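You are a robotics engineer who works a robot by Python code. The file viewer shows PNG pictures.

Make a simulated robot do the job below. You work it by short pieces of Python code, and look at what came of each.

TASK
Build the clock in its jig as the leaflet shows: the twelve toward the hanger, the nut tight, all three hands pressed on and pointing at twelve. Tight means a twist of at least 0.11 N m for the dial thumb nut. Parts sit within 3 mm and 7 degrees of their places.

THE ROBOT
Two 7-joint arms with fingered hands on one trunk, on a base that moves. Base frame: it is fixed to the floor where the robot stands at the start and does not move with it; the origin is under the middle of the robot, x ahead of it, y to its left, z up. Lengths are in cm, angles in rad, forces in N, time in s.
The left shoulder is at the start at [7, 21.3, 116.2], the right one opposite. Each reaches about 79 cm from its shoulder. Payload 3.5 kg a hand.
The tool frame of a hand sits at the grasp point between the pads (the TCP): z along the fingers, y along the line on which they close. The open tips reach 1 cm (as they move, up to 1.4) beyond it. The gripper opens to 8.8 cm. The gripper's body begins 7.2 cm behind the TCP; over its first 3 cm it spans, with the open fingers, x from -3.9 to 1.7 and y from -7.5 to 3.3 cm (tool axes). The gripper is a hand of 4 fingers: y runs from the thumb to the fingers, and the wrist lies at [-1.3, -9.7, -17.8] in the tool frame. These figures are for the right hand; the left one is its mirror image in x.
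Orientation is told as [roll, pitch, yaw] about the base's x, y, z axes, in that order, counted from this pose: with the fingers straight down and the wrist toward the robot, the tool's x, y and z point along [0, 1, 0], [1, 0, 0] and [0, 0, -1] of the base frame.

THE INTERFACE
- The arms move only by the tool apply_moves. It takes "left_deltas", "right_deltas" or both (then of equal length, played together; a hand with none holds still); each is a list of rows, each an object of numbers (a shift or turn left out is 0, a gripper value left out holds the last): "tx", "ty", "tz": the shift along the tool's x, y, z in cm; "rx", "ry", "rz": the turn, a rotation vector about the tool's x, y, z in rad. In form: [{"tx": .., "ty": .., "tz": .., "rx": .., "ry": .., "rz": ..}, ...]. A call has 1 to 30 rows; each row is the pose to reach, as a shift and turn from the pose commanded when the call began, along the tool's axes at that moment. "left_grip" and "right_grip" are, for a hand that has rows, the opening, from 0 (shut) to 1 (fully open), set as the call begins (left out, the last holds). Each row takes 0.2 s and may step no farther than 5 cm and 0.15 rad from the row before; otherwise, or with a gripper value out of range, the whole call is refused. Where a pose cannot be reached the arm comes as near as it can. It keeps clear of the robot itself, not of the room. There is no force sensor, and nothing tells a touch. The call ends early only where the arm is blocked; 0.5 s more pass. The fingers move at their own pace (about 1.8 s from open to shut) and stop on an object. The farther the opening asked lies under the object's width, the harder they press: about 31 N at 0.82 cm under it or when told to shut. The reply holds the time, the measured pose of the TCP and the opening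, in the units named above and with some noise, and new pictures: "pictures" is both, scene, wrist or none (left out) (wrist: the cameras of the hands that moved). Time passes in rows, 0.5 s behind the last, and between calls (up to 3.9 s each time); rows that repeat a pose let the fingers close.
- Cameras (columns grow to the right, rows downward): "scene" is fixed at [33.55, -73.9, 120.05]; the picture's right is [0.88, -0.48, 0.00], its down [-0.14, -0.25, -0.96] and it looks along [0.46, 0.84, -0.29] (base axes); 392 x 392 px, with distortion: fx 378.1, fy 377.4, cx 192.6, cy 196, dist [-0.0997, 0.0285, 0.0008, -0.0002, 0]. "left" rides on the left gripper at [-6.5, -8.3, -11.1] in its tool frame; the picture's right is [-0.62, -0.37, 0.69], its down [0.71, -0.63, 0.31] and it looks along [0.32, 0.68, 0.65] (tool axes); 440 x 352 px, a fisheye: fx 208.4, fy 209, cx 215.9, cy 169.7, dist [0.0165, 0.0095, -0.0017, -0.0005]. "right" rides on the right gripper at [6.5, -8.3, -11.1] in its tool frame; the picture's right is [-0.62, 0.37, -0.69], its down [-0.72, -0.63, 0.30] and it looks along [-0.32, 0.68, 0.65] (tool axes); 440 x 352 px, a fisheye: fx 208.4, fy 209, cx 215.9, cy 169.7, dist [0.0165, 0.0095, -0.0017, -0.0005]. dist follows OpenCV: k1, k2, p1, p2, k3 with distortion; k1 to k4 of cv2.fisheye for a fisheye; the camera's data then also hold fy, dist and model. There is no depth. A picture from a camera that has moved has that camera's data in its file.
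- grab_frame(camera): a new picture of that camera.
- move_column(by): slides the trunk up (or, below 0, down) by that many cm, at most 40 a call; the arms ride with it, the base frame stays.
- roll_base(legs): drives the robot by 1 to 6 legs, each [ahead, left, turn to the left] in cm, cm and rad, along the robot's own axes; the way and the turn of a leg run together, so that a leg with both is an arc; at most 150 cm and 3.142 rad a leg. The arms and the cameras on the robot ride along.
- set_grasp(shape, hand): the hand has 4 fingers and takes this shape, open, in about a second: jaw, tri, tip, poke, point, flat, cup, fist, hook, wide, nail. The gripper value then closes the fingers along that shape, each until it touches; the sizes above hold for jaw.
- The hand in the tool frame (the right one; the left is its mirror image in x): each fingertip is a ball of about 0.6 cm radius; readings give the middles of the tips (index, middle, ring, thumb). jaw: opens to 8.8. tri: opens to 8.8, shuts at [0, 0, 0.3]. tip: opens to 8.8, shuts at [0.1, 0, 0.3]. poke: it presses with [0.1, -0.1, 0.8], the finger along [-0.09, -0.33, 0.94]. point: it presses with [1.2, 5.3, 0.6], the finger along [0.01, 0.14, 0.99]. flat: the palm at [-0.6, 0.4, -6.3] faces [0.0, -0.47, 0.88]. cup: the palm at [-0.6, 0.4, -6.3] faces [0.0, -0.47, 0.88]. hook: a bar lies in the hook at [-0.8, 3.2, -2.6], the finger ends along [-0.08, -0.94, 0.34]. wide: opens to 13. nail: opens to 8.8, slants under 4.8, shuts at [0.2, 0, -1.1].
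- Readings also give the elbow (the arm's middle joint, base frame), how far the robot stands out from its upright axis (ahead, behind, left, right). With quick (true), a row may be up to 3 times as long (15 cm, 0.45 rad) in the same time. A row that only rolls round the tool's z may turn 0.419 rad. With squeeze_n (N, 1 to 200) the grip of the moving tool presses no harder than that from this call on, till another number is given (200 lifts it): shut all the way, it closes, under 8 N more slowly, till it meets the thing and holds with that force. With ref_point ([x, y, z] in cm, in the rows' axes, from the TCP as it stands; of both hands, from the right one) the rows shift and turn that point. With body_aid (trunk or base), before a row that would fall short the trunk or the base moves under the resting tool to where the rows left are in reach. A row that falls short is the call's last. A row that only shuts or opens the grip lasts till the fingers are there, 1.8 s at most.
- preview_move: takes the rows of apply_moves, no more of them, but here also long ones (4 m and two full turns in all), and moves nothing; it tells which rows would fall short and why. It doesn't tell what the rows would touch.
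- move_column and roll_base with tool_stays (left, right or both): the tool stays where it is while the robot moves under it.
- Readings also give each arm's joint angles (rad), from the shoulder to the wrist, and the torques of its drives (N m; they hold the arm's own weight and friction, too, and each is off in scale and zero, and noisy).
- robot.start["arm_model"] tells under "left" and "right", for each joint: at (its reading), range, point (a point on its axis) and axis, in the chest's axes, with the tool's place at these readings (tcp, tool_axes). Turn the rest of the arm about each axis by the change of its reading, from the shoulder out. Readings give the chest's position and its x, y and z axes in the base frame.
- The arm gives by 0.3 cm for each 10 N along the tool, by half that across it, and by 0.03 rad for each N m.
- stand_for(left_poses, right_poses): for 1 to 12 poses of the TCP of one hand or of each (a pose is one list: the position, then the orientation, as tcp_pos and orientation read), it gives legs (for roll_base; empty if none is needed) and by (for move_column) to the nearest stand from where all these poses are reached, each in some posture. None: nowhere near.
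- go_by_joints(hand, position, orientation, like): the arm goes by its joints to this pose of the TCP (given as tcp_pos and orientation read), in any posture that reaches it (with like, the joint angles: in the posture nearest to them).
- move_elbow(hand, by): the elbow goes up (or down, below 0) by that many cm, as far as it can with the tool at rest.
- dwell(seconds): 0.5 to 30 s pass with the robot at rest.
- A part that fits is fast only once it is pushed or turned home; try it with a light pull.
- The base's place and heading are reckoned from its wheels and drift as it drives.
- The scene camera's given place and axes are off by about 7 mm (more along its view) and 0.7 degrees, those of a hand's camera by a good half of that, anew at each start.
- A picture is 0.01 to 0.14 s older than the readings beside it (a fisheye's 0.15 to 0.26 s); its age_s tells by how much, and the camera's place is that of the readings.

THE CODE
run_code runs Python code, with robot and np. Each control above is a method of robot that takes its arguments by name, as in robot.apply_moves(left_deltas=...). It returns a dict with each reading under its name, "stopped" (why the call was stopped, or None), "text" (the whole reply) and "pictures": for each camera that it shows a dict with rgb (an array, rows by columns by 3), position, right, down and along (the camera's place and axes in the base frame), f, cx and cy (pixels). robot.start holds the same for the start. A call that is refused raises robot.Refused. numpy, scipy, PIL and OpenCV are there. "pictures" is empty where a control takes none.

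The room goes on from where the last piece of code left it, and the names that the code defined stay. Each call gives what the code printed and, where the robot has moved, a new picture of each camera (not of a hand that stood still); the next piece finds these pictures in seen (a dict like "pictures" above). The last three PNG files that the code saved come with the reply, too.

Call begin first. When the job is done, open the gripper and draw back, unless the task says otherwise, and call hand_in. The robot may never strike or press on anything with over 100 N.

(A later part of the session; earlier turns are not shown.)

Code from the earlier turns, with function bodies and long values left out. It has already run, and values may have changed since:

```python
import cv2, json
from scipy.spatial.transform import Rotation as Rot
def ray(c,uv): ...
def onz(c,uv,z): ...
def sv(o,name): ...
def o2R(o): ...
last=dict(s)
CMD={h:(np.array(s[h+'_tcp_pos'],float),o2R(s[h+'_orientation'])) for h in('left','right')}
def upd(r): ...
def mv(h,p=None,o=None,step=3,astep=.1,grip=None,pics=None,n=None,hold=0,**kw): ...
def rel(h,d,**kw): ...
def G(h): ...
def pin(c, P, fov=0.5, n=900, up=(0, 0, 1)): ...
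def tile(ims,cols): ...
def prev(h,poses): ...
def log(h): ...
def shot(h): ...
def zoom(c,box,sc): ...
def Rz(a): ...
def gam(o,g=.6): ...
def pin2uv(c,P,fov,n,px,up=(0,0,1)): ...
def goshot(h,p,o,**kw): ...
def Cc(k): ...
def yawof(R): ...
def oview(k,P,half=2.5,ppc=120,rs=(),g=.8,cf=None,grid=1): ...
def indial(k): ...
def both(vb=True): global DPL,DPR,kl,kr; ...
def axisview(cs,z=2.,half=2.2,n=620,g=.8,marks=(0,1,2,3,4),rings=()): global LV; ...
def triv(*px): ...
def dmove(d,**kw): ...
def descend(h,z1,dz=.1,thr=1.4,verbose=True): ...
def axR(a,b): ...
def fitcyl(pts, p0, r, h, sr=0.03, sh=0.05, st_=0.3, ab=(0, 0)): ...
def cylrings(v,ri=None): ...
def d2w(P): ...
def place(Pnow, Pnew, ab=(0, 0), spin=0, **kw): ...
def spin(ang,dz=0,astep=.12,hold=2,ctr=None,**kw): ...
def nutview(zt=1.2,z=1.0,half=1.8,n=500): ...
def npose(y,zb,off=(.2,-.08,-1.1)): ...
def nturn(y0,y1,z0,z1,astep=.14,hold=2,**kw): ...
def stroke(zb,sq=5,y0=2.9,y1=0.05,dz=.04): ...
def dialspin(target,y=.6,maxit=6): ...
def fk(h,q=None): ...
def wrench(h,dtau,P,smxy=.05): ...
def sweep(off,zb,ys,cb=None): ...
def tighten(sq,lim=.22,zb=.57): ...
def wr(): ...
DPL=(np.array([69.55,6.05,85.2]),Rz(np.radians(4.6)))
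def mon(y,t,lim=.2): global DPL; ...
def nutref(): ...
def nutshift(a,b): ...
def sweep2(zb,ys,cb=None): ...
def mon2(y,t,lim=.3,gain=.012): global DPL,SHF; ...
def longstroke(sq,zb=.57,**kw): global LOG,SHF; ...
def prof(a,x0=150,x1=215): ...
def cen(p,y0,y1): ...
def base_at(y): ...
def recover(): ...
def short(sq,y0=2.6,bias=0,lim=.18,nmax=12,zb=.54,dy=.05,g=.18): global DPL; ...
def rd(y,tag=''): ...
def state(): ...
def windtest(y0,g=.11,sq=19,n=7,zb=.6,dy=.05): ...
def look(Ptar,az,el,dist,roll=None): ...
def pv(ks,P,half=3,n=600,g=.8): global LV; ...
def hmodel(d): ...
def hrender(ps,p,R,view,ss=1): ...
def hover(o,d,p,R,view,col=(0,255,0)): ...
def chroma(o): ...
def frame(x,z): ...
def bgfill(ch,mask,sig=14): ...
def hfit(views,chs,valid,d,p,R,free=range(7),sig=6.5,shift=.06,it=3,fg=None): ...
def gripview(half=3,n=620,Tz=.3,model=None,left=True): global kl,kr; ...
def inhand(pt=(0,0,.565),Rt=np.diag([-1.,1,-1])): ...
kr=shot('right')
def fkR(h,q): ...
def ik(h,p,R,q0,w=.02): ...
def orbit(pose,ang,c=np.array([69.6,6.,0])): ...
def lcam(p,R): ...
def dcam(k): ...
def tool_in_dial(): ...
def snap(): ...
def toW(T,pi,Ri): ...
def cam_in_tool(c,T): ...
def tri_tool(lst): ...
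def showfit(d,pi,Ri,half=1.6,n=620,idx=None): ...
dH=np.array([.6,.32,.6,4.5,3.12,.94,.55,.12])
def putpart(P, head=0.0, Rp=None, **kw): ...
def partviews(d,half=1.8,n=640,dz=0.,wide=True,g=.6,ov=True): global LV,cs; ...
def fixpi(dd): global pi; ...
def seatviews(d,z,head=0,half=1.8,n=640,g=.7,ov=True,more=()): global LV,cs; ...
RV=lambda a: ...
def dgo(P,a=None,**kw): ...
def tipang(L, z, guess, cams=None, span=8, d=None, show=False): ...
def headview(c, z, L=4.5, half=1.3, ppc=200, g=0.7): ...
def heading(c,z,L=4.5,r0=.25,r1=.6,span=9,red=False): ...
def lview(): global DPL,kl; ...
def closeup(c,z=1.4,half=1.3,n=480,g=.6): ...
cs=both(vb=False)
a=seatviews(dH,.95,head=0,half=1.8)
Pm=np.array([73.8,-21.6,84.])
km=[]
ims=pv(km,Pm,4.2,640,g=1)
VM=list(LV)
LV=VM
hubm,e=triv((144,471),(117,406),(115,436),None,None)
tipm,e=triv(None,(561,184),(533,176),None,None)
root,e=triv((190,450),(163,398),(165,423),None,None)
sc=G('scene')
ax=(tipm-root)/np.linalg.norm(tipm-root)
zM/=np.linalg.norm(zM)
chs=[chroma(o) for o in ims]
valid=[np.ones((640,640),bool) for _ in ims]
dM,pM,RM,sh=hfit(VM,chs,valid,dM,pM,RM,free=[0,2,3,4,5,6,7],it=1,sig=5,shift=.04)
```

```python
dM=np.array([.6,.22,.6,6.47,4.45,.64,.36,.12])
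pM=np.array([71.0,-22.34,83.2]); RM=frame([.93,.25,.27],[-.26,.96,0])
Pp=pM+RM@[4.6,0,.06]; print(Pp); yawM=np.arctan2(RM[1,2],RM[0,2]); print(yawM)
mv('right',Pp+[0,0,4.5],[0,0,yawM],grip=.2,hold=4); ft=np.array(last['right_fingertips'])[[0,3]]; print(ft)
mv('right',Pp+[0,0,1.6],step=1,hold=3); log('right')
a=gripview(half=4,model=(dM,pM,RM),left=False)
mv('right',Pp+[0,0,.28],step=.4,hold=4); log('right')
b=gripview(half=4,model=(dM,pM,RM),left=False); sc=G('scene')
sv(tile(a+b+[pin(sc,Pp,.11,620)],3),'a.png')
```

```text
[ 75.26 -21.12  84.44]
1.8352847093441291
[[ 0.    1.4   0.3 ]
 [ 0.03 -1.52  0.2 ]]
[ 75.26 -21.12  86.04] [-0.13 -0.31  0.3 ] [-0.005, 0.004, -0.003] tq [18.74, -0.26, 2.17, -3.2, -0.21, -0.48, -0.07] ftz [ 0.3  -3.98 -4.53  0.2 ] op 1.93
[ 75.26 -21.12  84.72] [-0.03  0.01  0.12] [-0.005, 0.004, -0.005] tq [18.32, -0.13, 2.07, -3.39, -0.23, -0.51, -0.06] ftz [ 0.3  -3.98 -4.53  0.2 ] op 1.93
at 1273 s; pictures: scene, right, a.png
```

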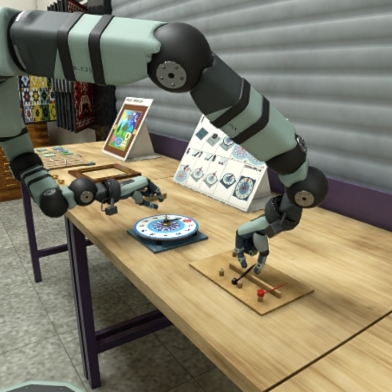

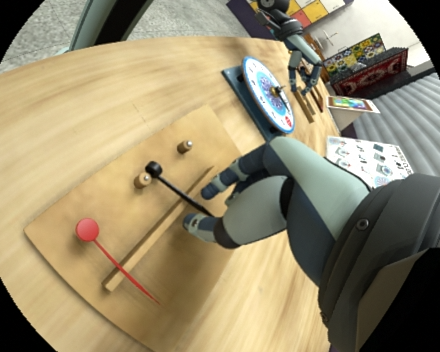

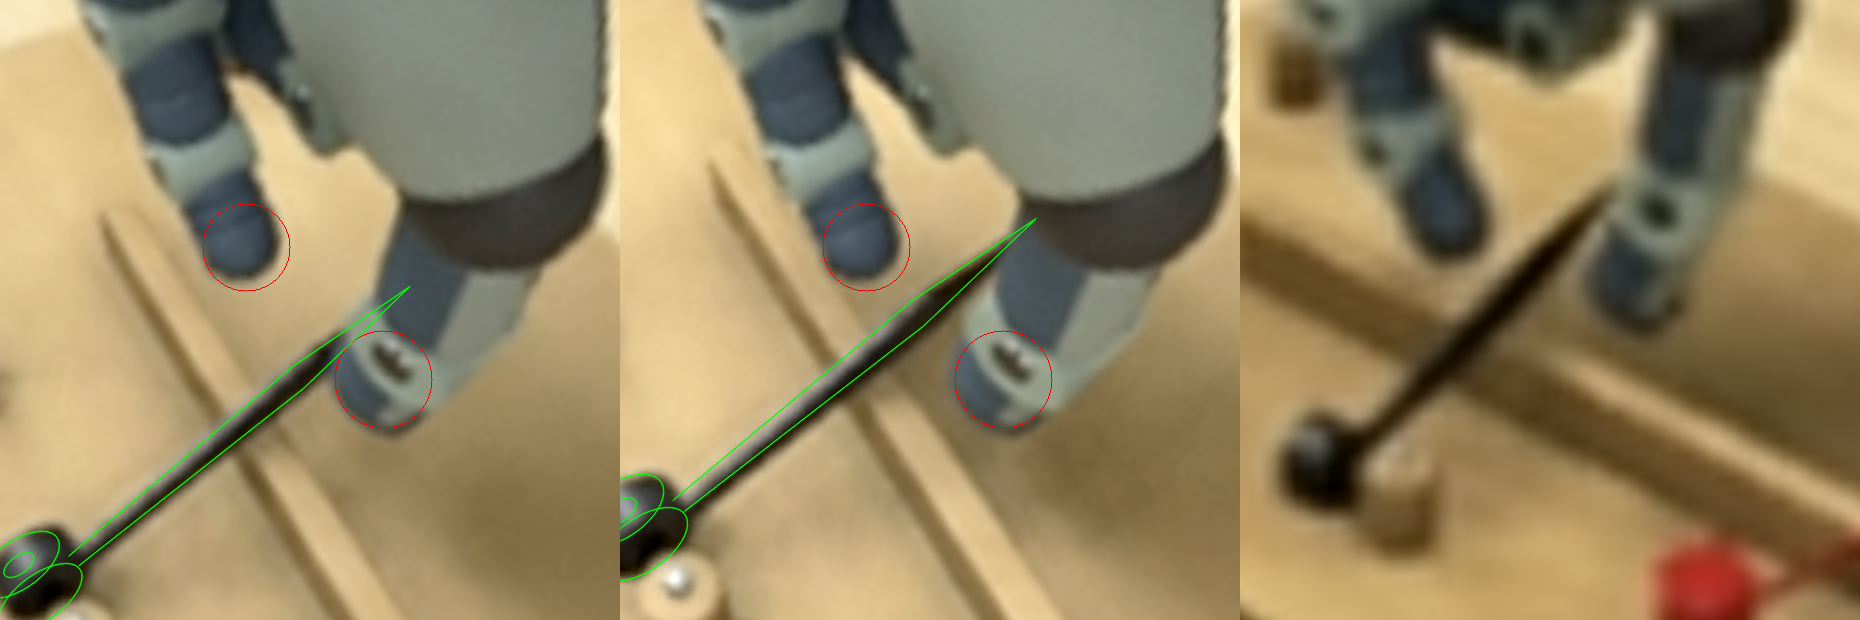

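```python
rel('right',[0,0,-.16],hold=3); log('right')
mv('right',grip=0,hold=8,squeeze_n=6); log('right'); print(np.array(last['right_fingertips'])[[0,3]])
a=gripview(half=5,model=(dM,pM,RM),left=False)
pg0=CMD['right'][0].copy()
rel('right',[0,0,2.6],step=.5,hold=3); log('right')
b=gripview(half=5,model=(dM,pM+[0,0,2.6],RM),left=False); sc=G('scene')
sv(tile(a+b+[pin(sc,Pp+[-1.5,0,2],.13,620)],3),'a.png')
```

```text
[ 75.26 -21.12  84.56] [-0.11 -0.19  0.11] [-0.005, 0.004, -0.005] tq [18.87, -0.03, 1.94, -3.26, -0.27, -0.42, -0.07] ftz [ 0.3  -3.98 -4.53  0.2 ] op 1.93
[ 75.26 -21.12  84.56] [-0.11 -0.2   0.11] [-0.005, 0.004, -0.005] tq [18.36, -0.32, 2.18, -3.44, -0.24, -0.51, -0.06] ftz [ 0.18 -4.9  -5.48  0.14] op 0.0
[[ 0.06  0.42  0.18]
 [-0.03 -0.45  0.14]]
[ 75.26 -21.12  87.16] [-0.03 -0.06  0.07] [-0.005, 0.004, -0.005] tq [17.66, -1.18, 2.33, -3.76, -0.26, -0.54, -0.05] ftz [ 0.18 -4.9  -5.48  0.14] op 0.0
at 1279 s; pictures: scene, right, a.png
```

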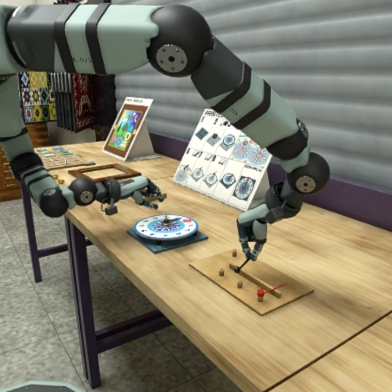

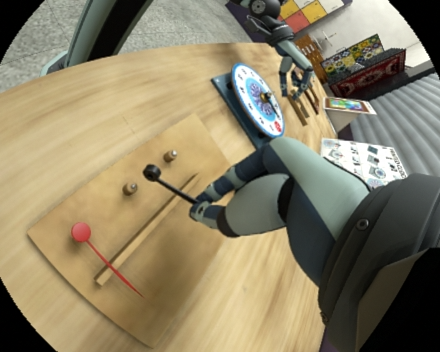

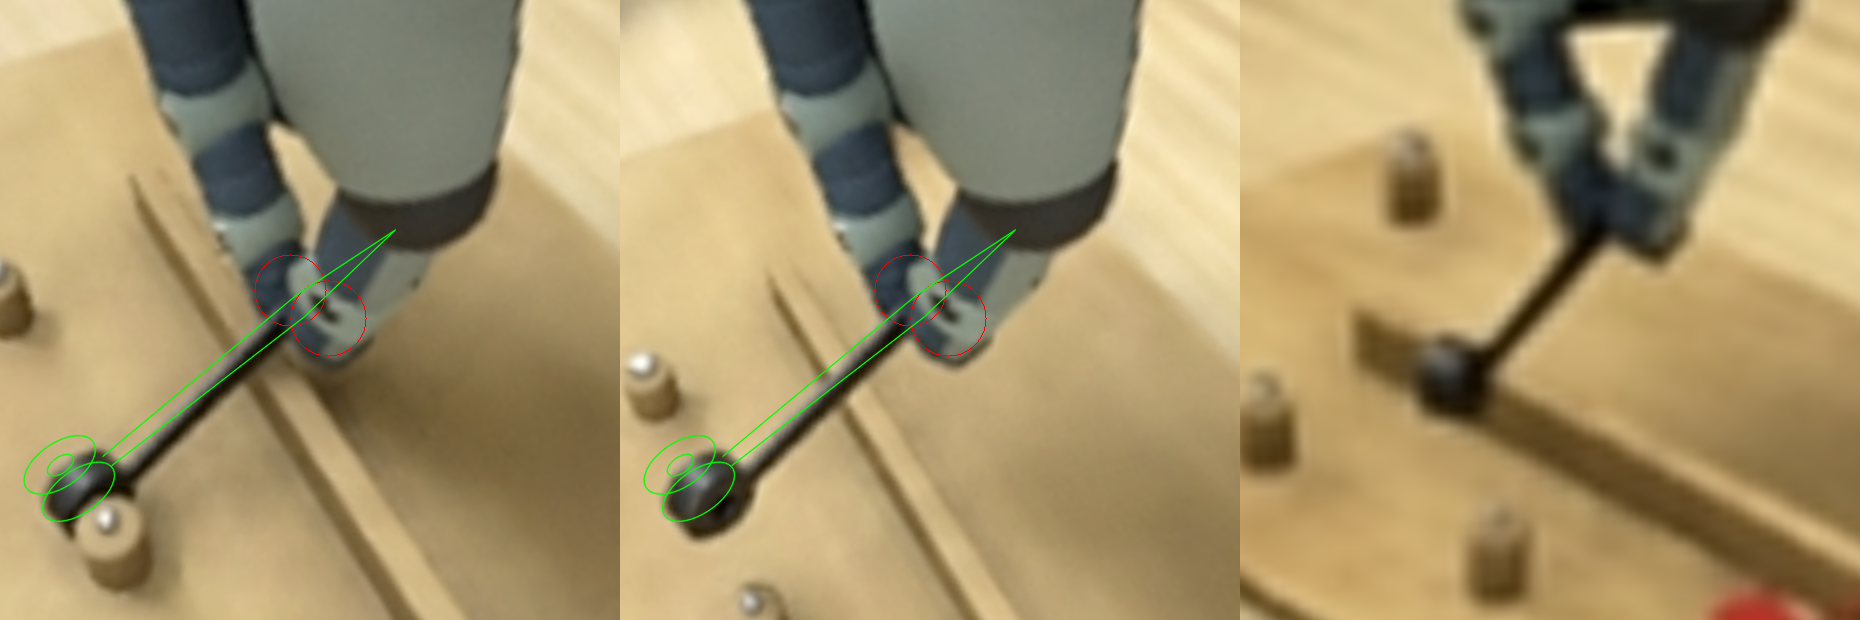

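```python
c=Cc(kr); p,R=CMD['right']; vw=LV[0]; r_=ray(c,pin2uv(*vw,(85,494))); pinch=p+R@[0,0,.16]
ts=np.linspace(5,20,1500); Q=c['position']+ts[:,None]*r_; dd=np.linalg.norm(Q-pinch,axis=1); i=np.argmin(abs(dd-4.6)+(ts<ts[dd.argmin()])*9); hubT=R.T@(Q[i]-p); print('hub in tool',hubT,dd.min())
Rl=o2R([0,0,1.62])@Rot.from_rotvec([np.radians(-38),0,0]).as_matrix()
if (Rl@[0,-1,0])[2]>0: Rl=o2R([0,0,1.62])@Rot.from_rotvec([np.radians(38),0,0]).as_matrix()
PL=np.array([67.3,-6.4,83.85]); pl_=PL-Rl@[0,0,.16]
for nm,q in [('hub',hubT),('wrist',[-1.3,-9.7,-17.8]),('cam',[6.5,-8.3,-11.1]),('thumb base',[0,-7.5,-7.2])]: print(nm,pl_+Rl@np.array(q))
print(prev('right',[([68,-8,88],[0,0,1.62]),(pl_+[0,0,3],Rl),(pl_,Rl)]), ik('right',pl_,Rl,np.array(last['right_joint angles'])))
```

```text
hub in tool [4.31 0.1  1.76] 4.528405502877553
hub [62.94 -5.55 82.65]
wrist [ 69.52 -25.01  92.03]
cam [ 61.47 -20.18  87.61]
thumb base [ 67.81 -16.83  85.03]
every row is in reach (array([ 1.04,  0.92,  1.19,  1.21, -0.07, -1.14, -2.33]), np.float64(7.787031950899687e-05))
at 1279 s; pictures: scene
```

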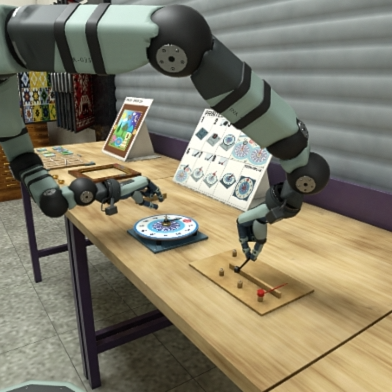

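```python
PL=np.array([67.3,-7.5,83.85]); pl_=PL-Rl@[0,0,.16]
mv('right',[70,-12,88],[0,0,1.7],step=1.5)
mv('right',pl_+[0,-.5,3],Rl,step=1,astep=.07); print(last['right_joint angles'])
mv('right',pl_+[0,0,1.2],step=.5,hold=3); log('right')
def lay(half=5):
    global kr; kr=shot('right'); sc=G('scene'); P=PL+[-2,0,-.5]
    return pv([kr],P,half,640)+[pin(sc,P,.17,640)]
sv(tile(lay(),2),'a.png')
```

```text
[1.161, 1.0, 1.077, 1.312, -0.136, -1.136, -2.257]
[67.3  -7.6  85.18] [-0.15 -0.13  0.14] [-0.002, 0.001, -0.001] tq [14.23, 2.74, 3.14, 0.15, -0.57, -0.57, -0.05] ftz [ 0.18 -4.9  -5.48  0.14] op 0.0
at 1285 s; pictures: scene, right, a.png
```

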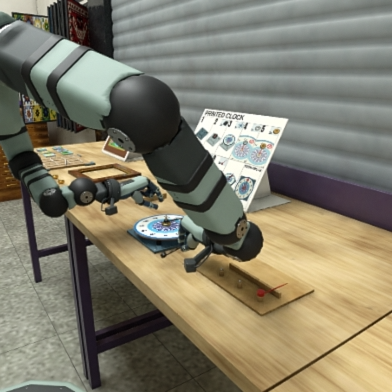

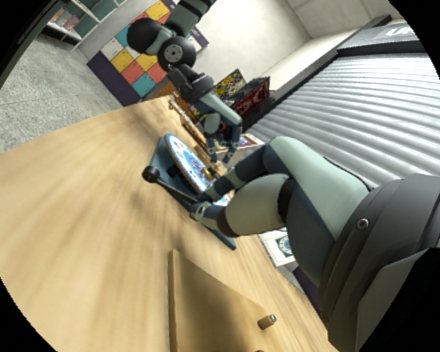

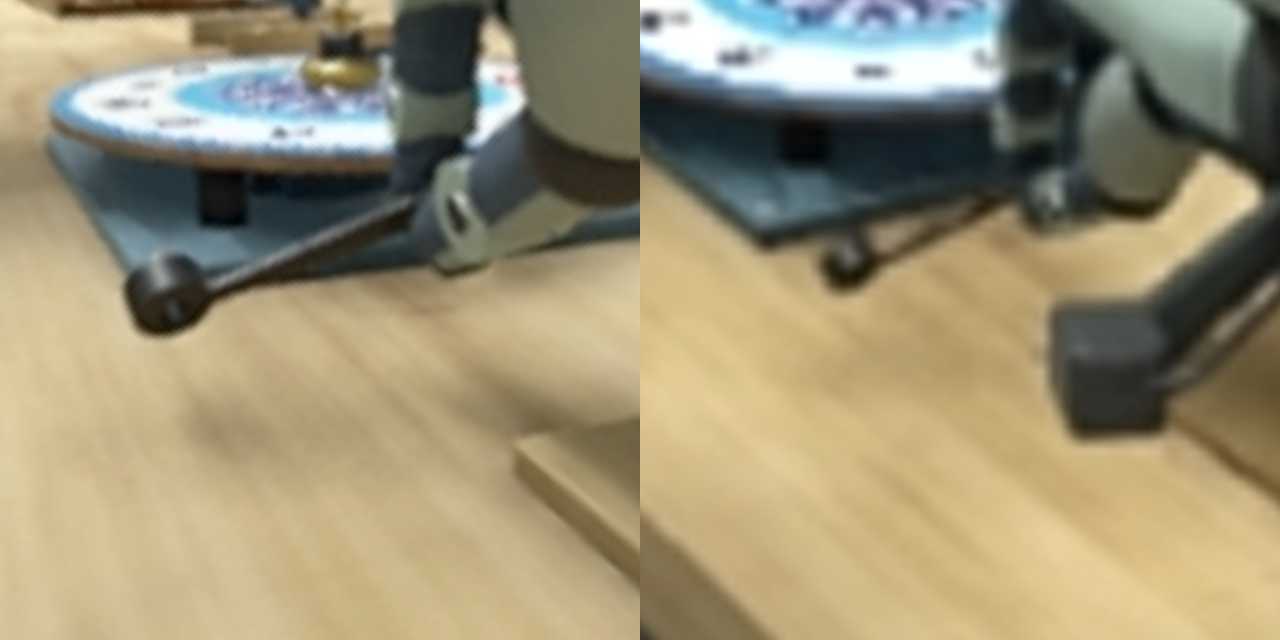

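```python
def hubpix(k,box=(135,160,168,190)):
    x0,y0,x1,y1=box; g=k['rgb'][y0:y1,x0:x1].astype(float); return g
ims=[]; T0=last['right_joint torques'][0]
for i in range(7):
    rel('right',[0,0,-.5 if i==0 else -.17],hold=3); k=shot('right'); print(CMD['right'][0],np.array(last['right_joint torques'])[:3]); o=gam(zoom(k,(130,150,225,235),5),.7); cv2.line(o,(0,120),(200,120),(0,255,0),1); cv2.line(o,(105,40),(105,200),(0,255,0),1); ims.append(o)
    if T0-last['right_joint torques'][0]>1.5: print('touch'); break
sv(tile(ims,4),'a.png'); sv(tile(lay(),2),'b.png')
```

```text
[67.3  -7.6  84.68] [13.48  2.22  3.13]
[67.3  -7.6  84.51] [13.95  2.44  3.12]
[67.3  -7.6  84.34] [13.6   2.15  3.01]
[67.3  -7.6  84.17] [13.98  2.79  3.04]
[67.3 -7.6 84. ] [14.06  2.59  3.  ]
[67.3  -7.6  83.83] [13.8   2.49  2.93]
[67.3  -7.6  83.66] [13.83  2.67  2.8 ]
at 1291 s; pictures: scene, right, a.png, b.png
```

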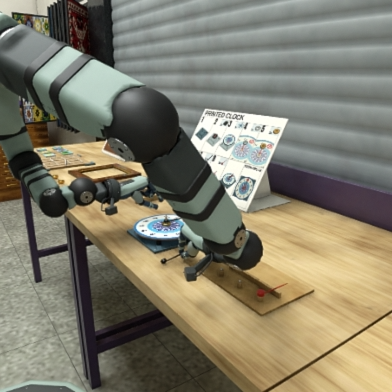

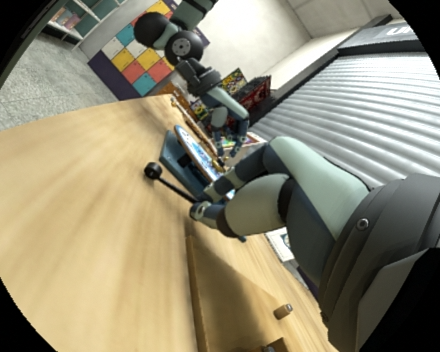

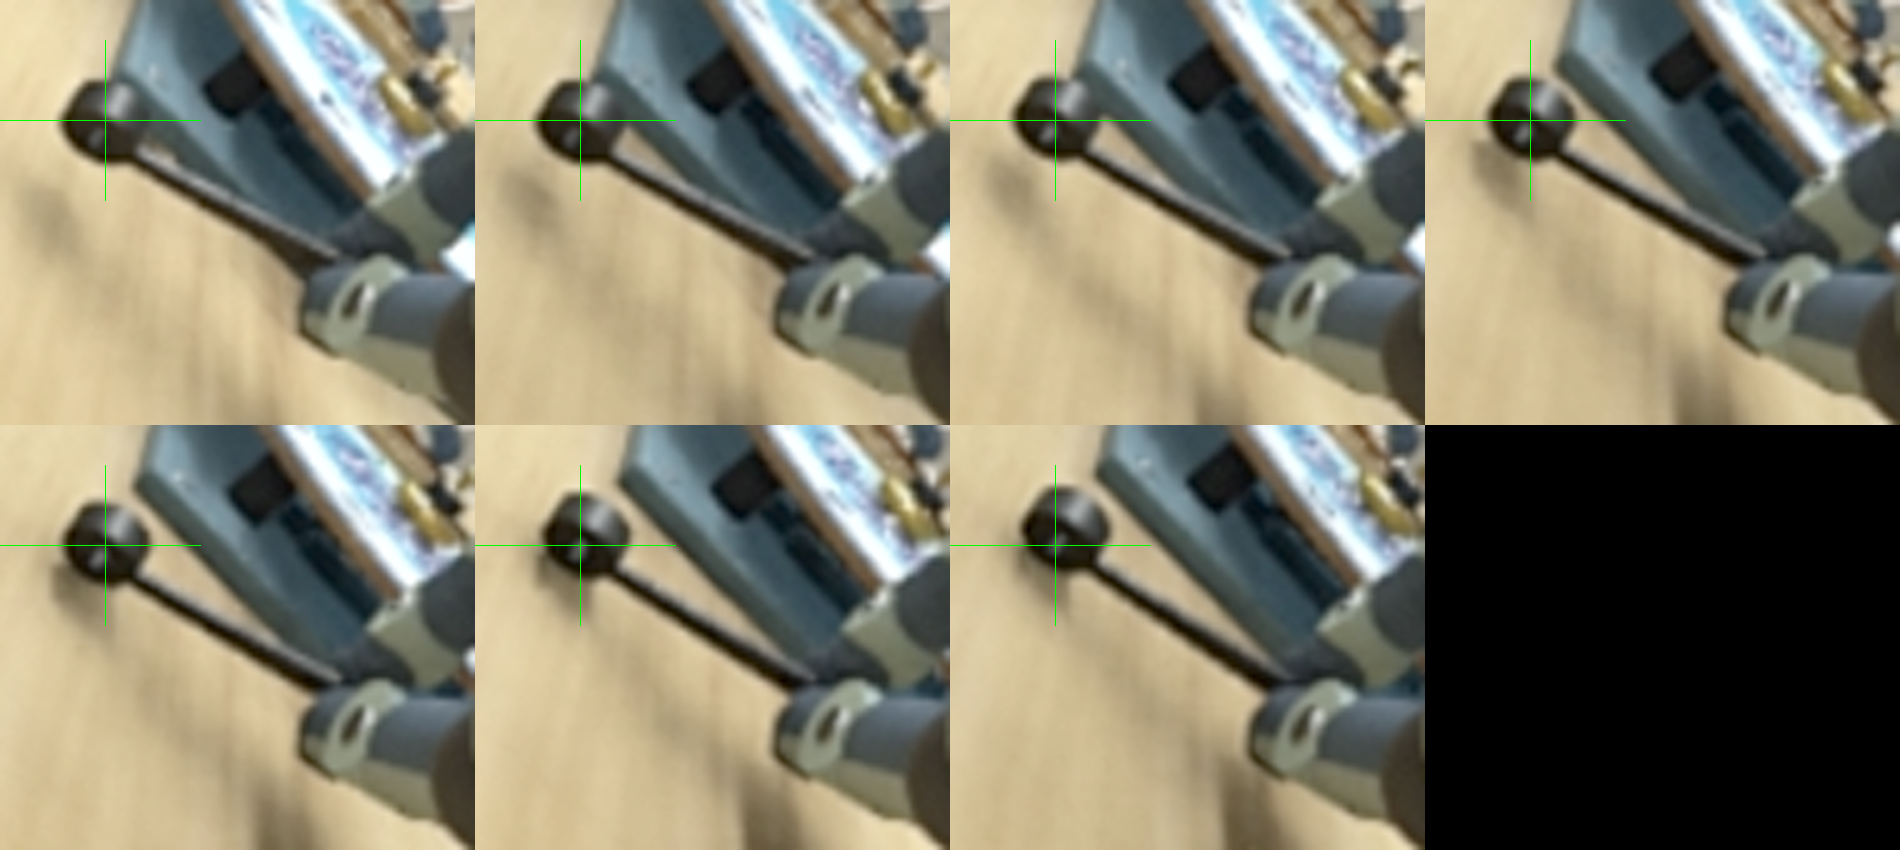

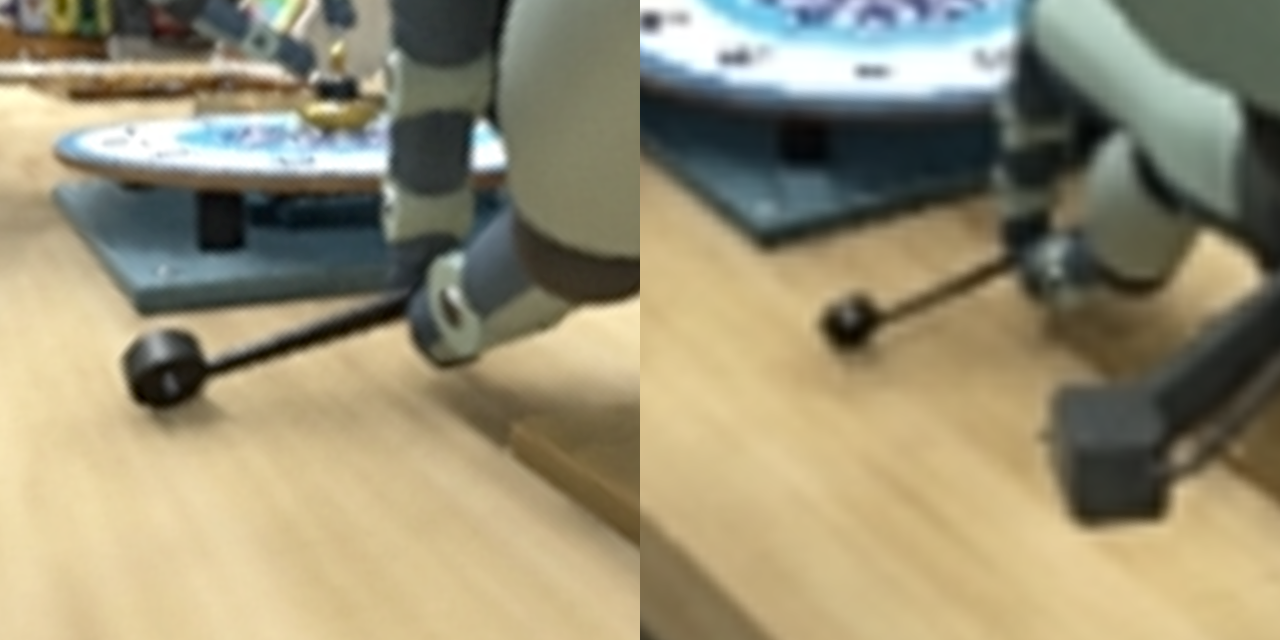

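```python
rel('right',[0,0,.15],hold=1)
mv('right',grip=.1,hold=7); log('right')
sv(tile(lay(),2),'a.png')
```

```text
[67.3  -7.6  83.81] [-0.   -0.22  0.07] [-0.001, 0.002, -0.001] tq [13.83, 2.65, 3.01, -0.14, -0.58, -0.59, -0.04] ftz [ 0.36 -4.02 -4.73  0.12] op 0.84
at 1294 s; pictures: scene, right, a.png
```

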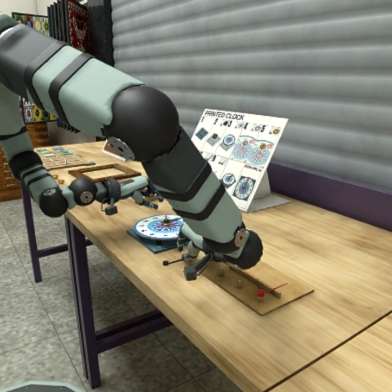

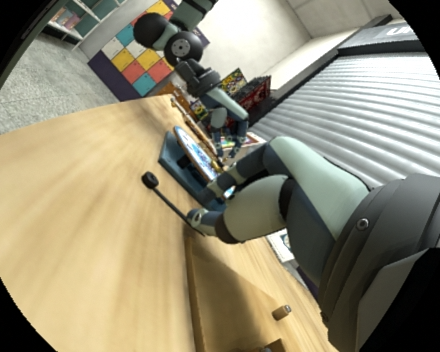

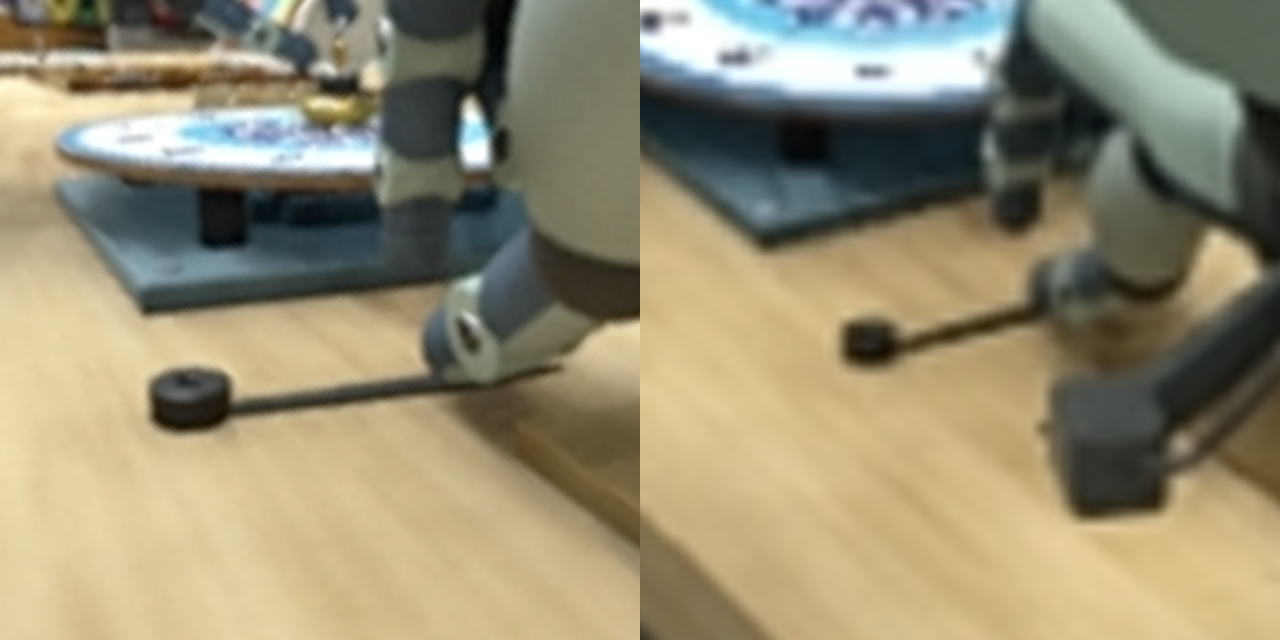

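```python
rel('right',[0,0,3.5],step=.8)
mv('right',[66,-8,88],[0,0,1.62],step=1,astep=.07); print(last['right_joint angles'],last['right_elbow'])
upd(robot.set_grasp(shape='nail',hand='right')); mv('right',grip=.26,hold=6); print(last['right_fingertips'],last['right_opening'])
Pn=np.array([65.5,-7.5,82.4]); kn=[]
for p in [(68,-2.5,88),(66,-8,86.5),(63,-7.5,85)]:
    k=goshot('right',p,[0,0,1.62]); kn.append(k)
ims=pv(kn,Pn,4.2,640,g=1); VN=list(LV)
sv(tile([gam(o,.8) for o in ims],3),'a.png')
```

```text
[1.714, 0.99, 0.805, 1.831, 0.468, -0.379, -2.316] [52.0, -31.51, 126.06]
[[0.2, 1.86, -0.95], [-0.76, -0.27, -4.02], [-2.11, -0.63, -4.64], [0.15, -1.86, -1.11]] 2.33
at 1306 s; pictures: scene, right, a.png
```

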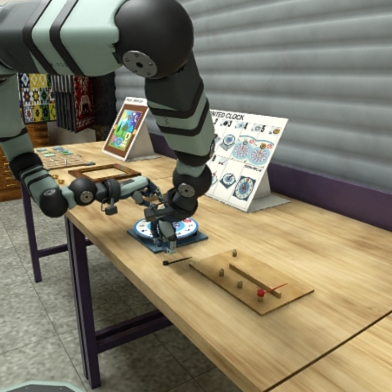

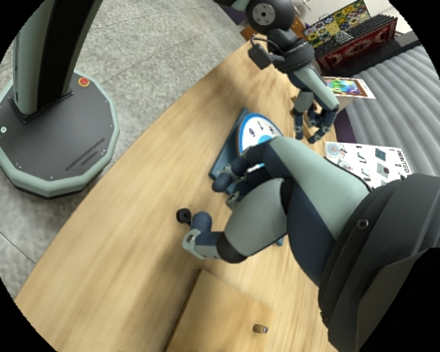

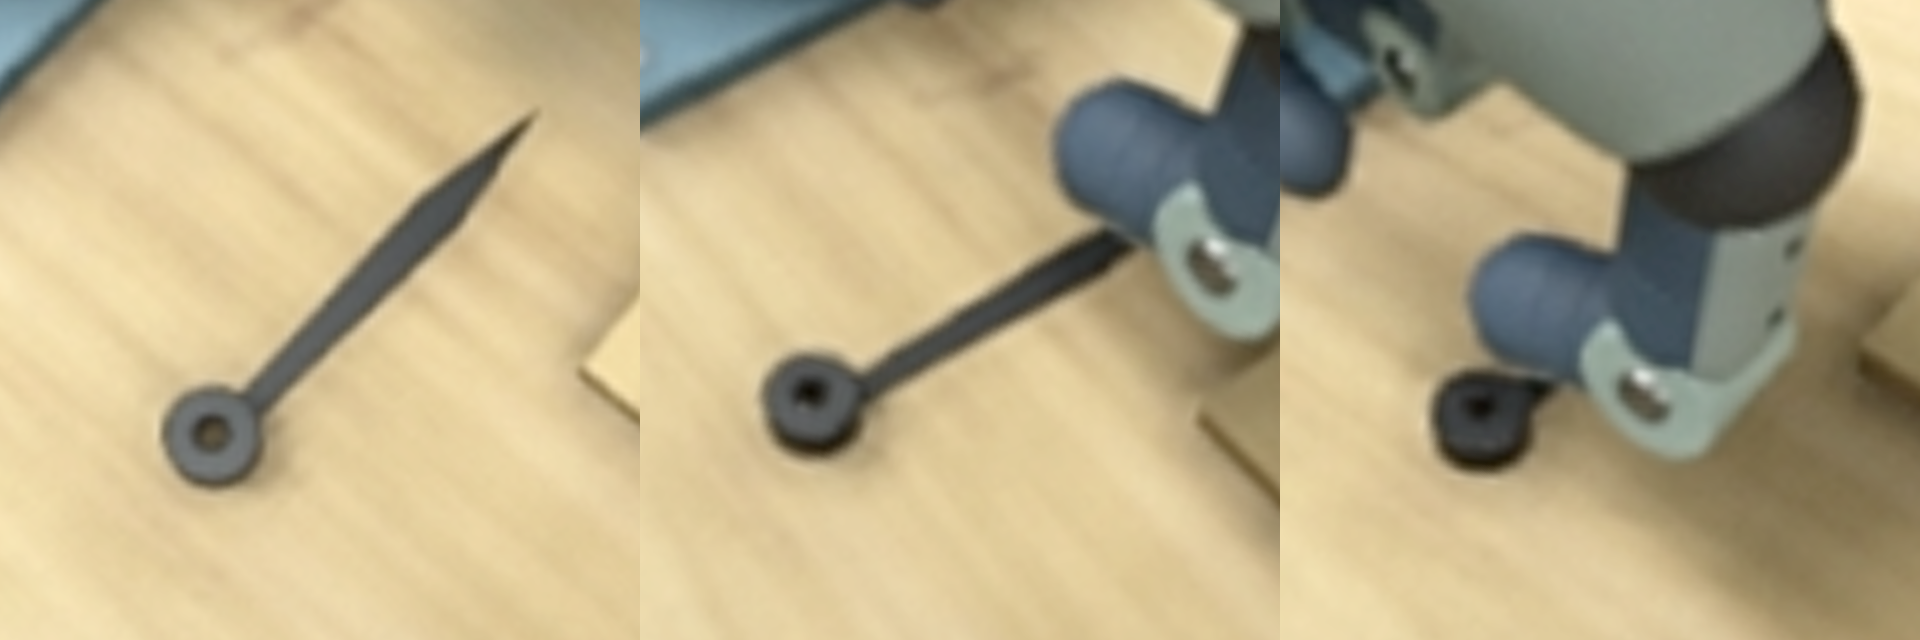

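```python
LV=VN; ht,e=triv((212,433),(171,394),(201,408)); print(ht,e)
tp=onz(VN[0][0],pin2uv(*VN[0],(541,108)),ht[2]-.5); hd=np.arctan2(*(tp-ht)[[1,0]]); print(tp,np.degrees(hd),np.linalg.norm((tp-ht)[:2]))
pM=ht-[0,0,.6]; RM=Rz(hd); yawN=hd+np.pi/2; Rn=o2R([0,0,yawN]); ft=np.array(last['right_fingertips'])[[0,3]]; m=ft.mean(0); print(m)
pn=np.r_[(ht-Rn@[m[0],m[1],0])[:2],pM[2]+.3]
mv('right',pn+[0,0,1.2],Rn,step=.8); mv('right',pn,step=.4,hold=4); log('right')
a=gripview(half=3,Tz=-.5,model=(dM,pM,RM),left=False); sc=G('scene')
sv(tile(a+[pin(sc,ht,.13,620)],2),'a.png')
```

```text
[63.33 -7.68 82.64] [1.4, 1.0, 0.3]
[69.92 -7.3  82.14] 3.2536112719965313 6.59629140493678
[ 0.17  0.   -1.03]
[63.51 -7.67 82.34] [-0.16 -0.01  0.05] [-0.003, 0.002, 0.002] tq [14.26, -0.07, 3.17, 0.43, -0.41, -0.53, -0.07] ftz [-0.95 -4.02 -4.64 -1.11] op 2.33
at 1309 s; pictures: scene, right, a.png
```

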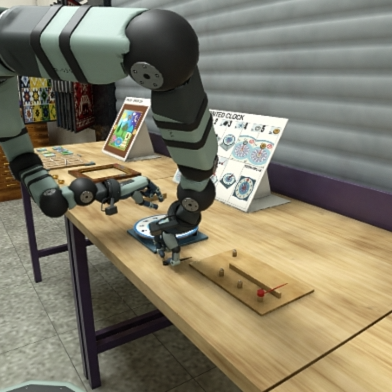

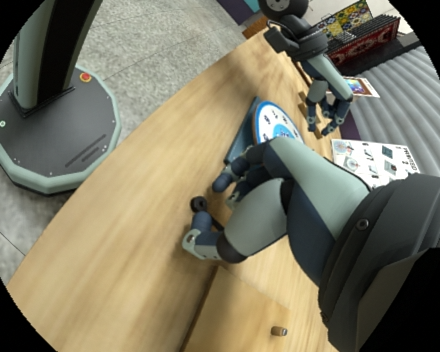

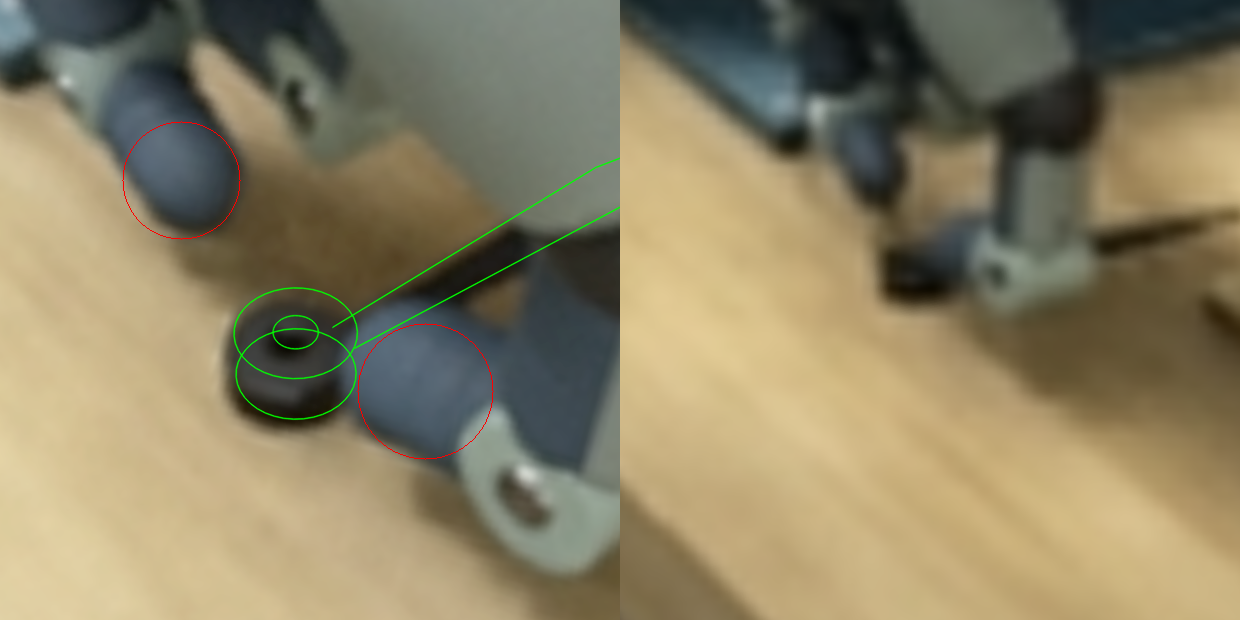

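```python
rel('right',[-.09,0,0],hold=1)
hit=descend('right',81.2,dz=.1,thr=1.1)
a=gripview(half=3,Tz=-.5,model=(dM,pM,RM),left=False)
sv(a[0],'a.png')
```

```text
[63.42 -7.67 82.24] [-0.06 -0.13  0.19] [-0.005, 0.002, 0.0] tq [13.37, -0.85, 3.18, 0.57, -0.51, -0.51, -0.08] ftz [-0.95 -4.02 -4.64 -1.11] op 2.33
[63.42 -7.67 82.14] [-0.12 -0.09  0.  ] [-0.005, 0.002, 0.0] tq [13.44, -0.64, 3.47, 0.93, -0.52, -0.31, -0.03] ftz [-0.95 -4.02 -4.64 -1.11] op 2.33
[63.42 -7.67 82.04] [-0.06 -0.09  0.15] [-0.005, 0.002, 0.0] tq [13.46, -0.63, 3.18, 0.5, -0.52, -0.53, -0.08] ftz [-0.95 -4.02 -4.64 -1.11] op 2.33
[63.42 -7.67 81.94] [-0.14 -0.05  0.16] [-0.005, 0.002, 0.0] tq [13.44, -0.71, 3.17, 0.48, -0.51, -0.52, -0.07] ftz [-0.95 -4.02 -4.64 -1.11] op 2.33
[63.42 -7.67 81.84] [-0.14 -0.16  0.1 ] [-0.003, 0.001, 0.0] tq [13.45, -0.18, 3.19, 0.45, -0.52, -0.57, -0.09] ftz [-0.95 -4.02 -4.64 -1.11] op 2.33
[63.42 -7.67 81.74] [-0.19 -0.09  0.13] [-0.003, 0.002, 0.0] tq [13.54, -0.67, 3.44, 0.47, -0.48, -0.36, -0.04] ftz [-0.95 -4.02 -4.64 -1.11] op 2.33
[63.42 -7.67 81.64] [ 0.   -0.11  0.15] [-0.003, 0.001, 0.002] tq [13.44, -0.72, 3.16, 0.52, -0.51, -0.56, -0.08] ftz [-0.95 -4.02 -4.64 -1.11] op 2.33
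[63.42 -7.67 81.54] [-0.12 -0.04  0.22] [-0.003, 0.003, 0.0] tq [13.5, -0.63, 3.18, 0.51, -0.5, -0.5, -0.07] ftz [-0.95 -4.02 -4.64 -1.11] op 2.33
[63.42 -7.67 81.44] [ 0.   -0.13  0.11] [-0.003, 0.001, 0.002] tq [13.73, -0.52, 3.31, 0.5, -0.47, -0.42, -0.04] ftz [-0.95 -4.02 -4.64 -1.11] op 2.33
[63.42 -7.67 81.34] [-0.09 -0.12  0.18] [-0.002, -0.0, -0.001] tq [12.79, -0.35, 2.66, 0.21, -0.23, -0.37, -0.05] ftz [-1.15 -4.02 -4.64 -1.11] op 2.32
[63.42 -7.67 81.24] [-0.12 -0.02  0.3 ] [-0.002, 0.001, 0.002] tq [12.63, -0.65, 2.74, -0.17, -0.3, 0.1, -0.08] ftz [-1.04 -4.02 -4.64 -1.11] op 2.32
at 1315 s; pictures: scene, right, a.png
```

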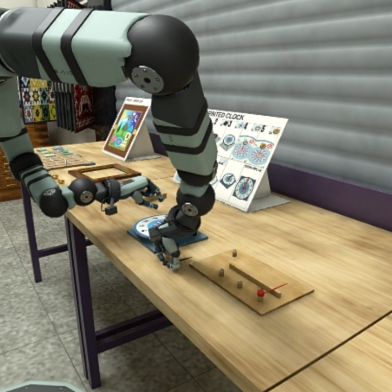

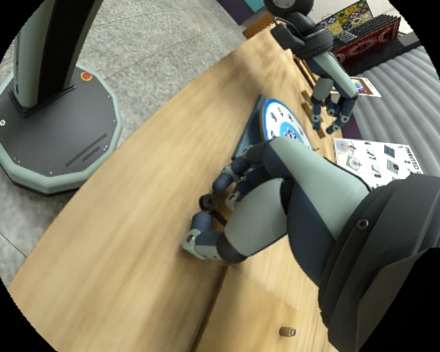

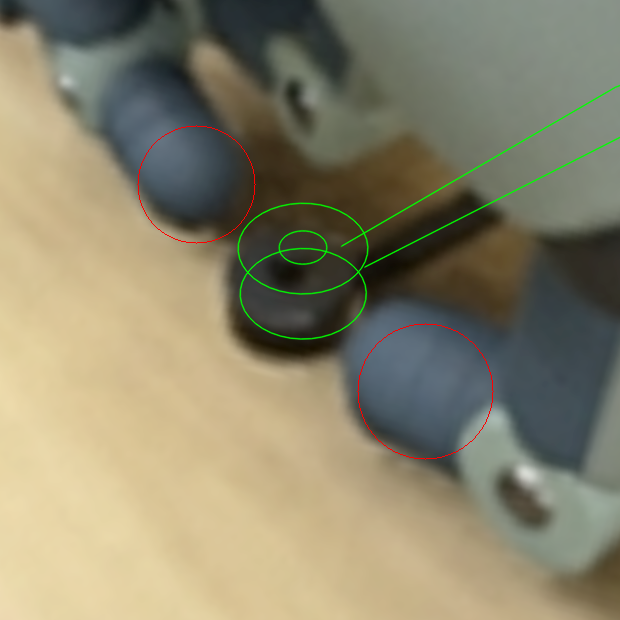

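```python
rel('right',[0,0,.08])
mv('right',grip=0,hold=7,squeeze_n=5); log('right'); print(np.array(last['right_fingertips'])[[0,3]].tolist())
a=gripview(half=3,Tz=-.5,left=False)
rel('right',[0,0,2.4],step=.8,hold=3); log('right'); print(np.array(last['right_fingertips'])[[0,3]].tolist())
b=gripview(half=3,Tz=-.5,left=False); sc=G('scene')
sv(tile(a+b+[pin(sc,ht+[2,0,2],.15,620)],3),'a.png')
```

```text
[63.42 -7.67 81.32] [-0.11 -0.11  0.18] [-0.003, 0.001, 0.001] tq [13.51, -0.51, 3.09, 0.35, -0.44, -0.25, -0.07] ftz [-1.07 -4.46 -5.03 -1.11] op 0.85
[[0.3, 0.92, -1.07], [0.19, -1.35, -1.11]]
[63.42 -7.67 83.72] [-0.05 -0.1   0.06] [-0.003, 0.001, 0.001] tq [13.19, -1.08, 3.46, 0.59, -0.45, -0.41, -0.06] ftz [-0.93 -4.46 -5.03 -1.11] op 0.85
[[0.31, 0.92, -0.93], [0.19, -1.35, -1.11]]
at 1319 s; pictures: scene, right, a.png
```

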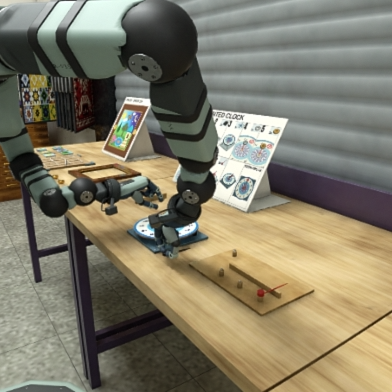

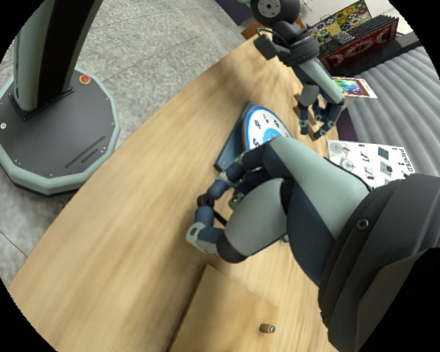

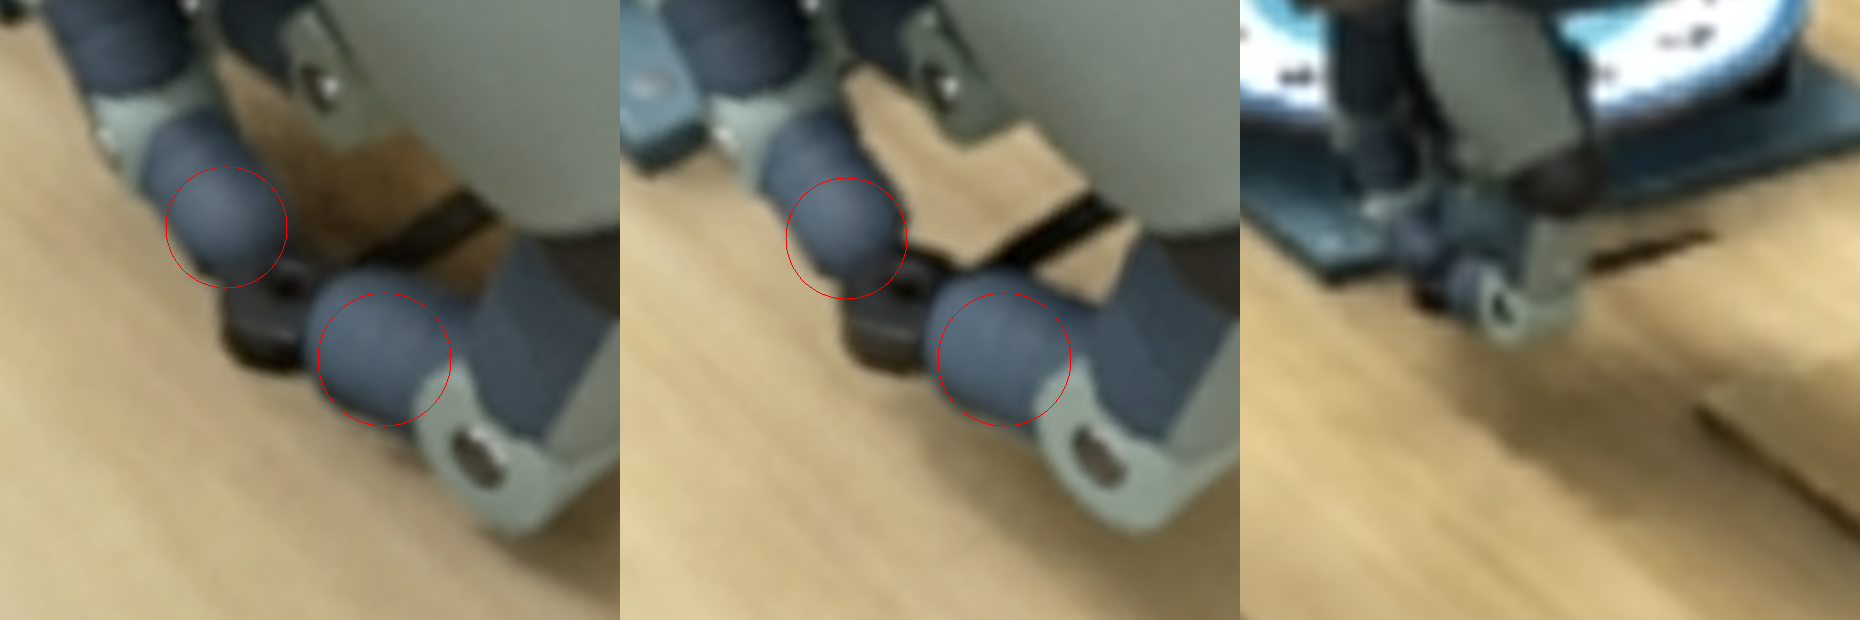

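```python
rel('right',[0,0,5.5],step=1.2)
dgo([.2,0,4.3],np.pi/2,step=1.5,hold=4); log('right')
obs=[]
snap()
for y in (2.25,1.0):
    mv('right',None,[0,0,y],astep=.1,hold=4); snap()
VW=[]; ims=[]
for j in (0,1):
    for cs,T,_,_ in obs:
        P=np.array([1.2,0,4.6]); c=cs[j]; fov=2*np.arctan(4.2/np.linalg.norm(P-c['position'])); VW.append(((c,P,fov,660),T)); ims.append(np.ascontiguousarray(gam(pin(c,P,fov,660),.6)))
sv(tile(ims,3),'a.png')
```

```text
[69.61  6.15 89.2 ] [-0.09 -0.02  0.08] [-0.001, -0.005, -0.004] tq [16.71, -0.67, 4.07, -0.12, -0.63, -0.28, -0.06] ftz [-1.06 -4.46 -5.03 -1.22] op 0.77
[0.22 0.04 4.44] [[0.32, 0.83, -1.06], [0.2, -1.27, -1.22]] 0.77
[0.24 0.15 4.32] [[0.32, 0.83, -1.06], [0.2, -1.27, -1.22]] 0.77
[0.15 0.2  4.37] [[0.32, 0.83, -1.06], [0.29, -1.25, -1.14]] 0.77
at 1330 s; pictures: scene, right, a.png
```

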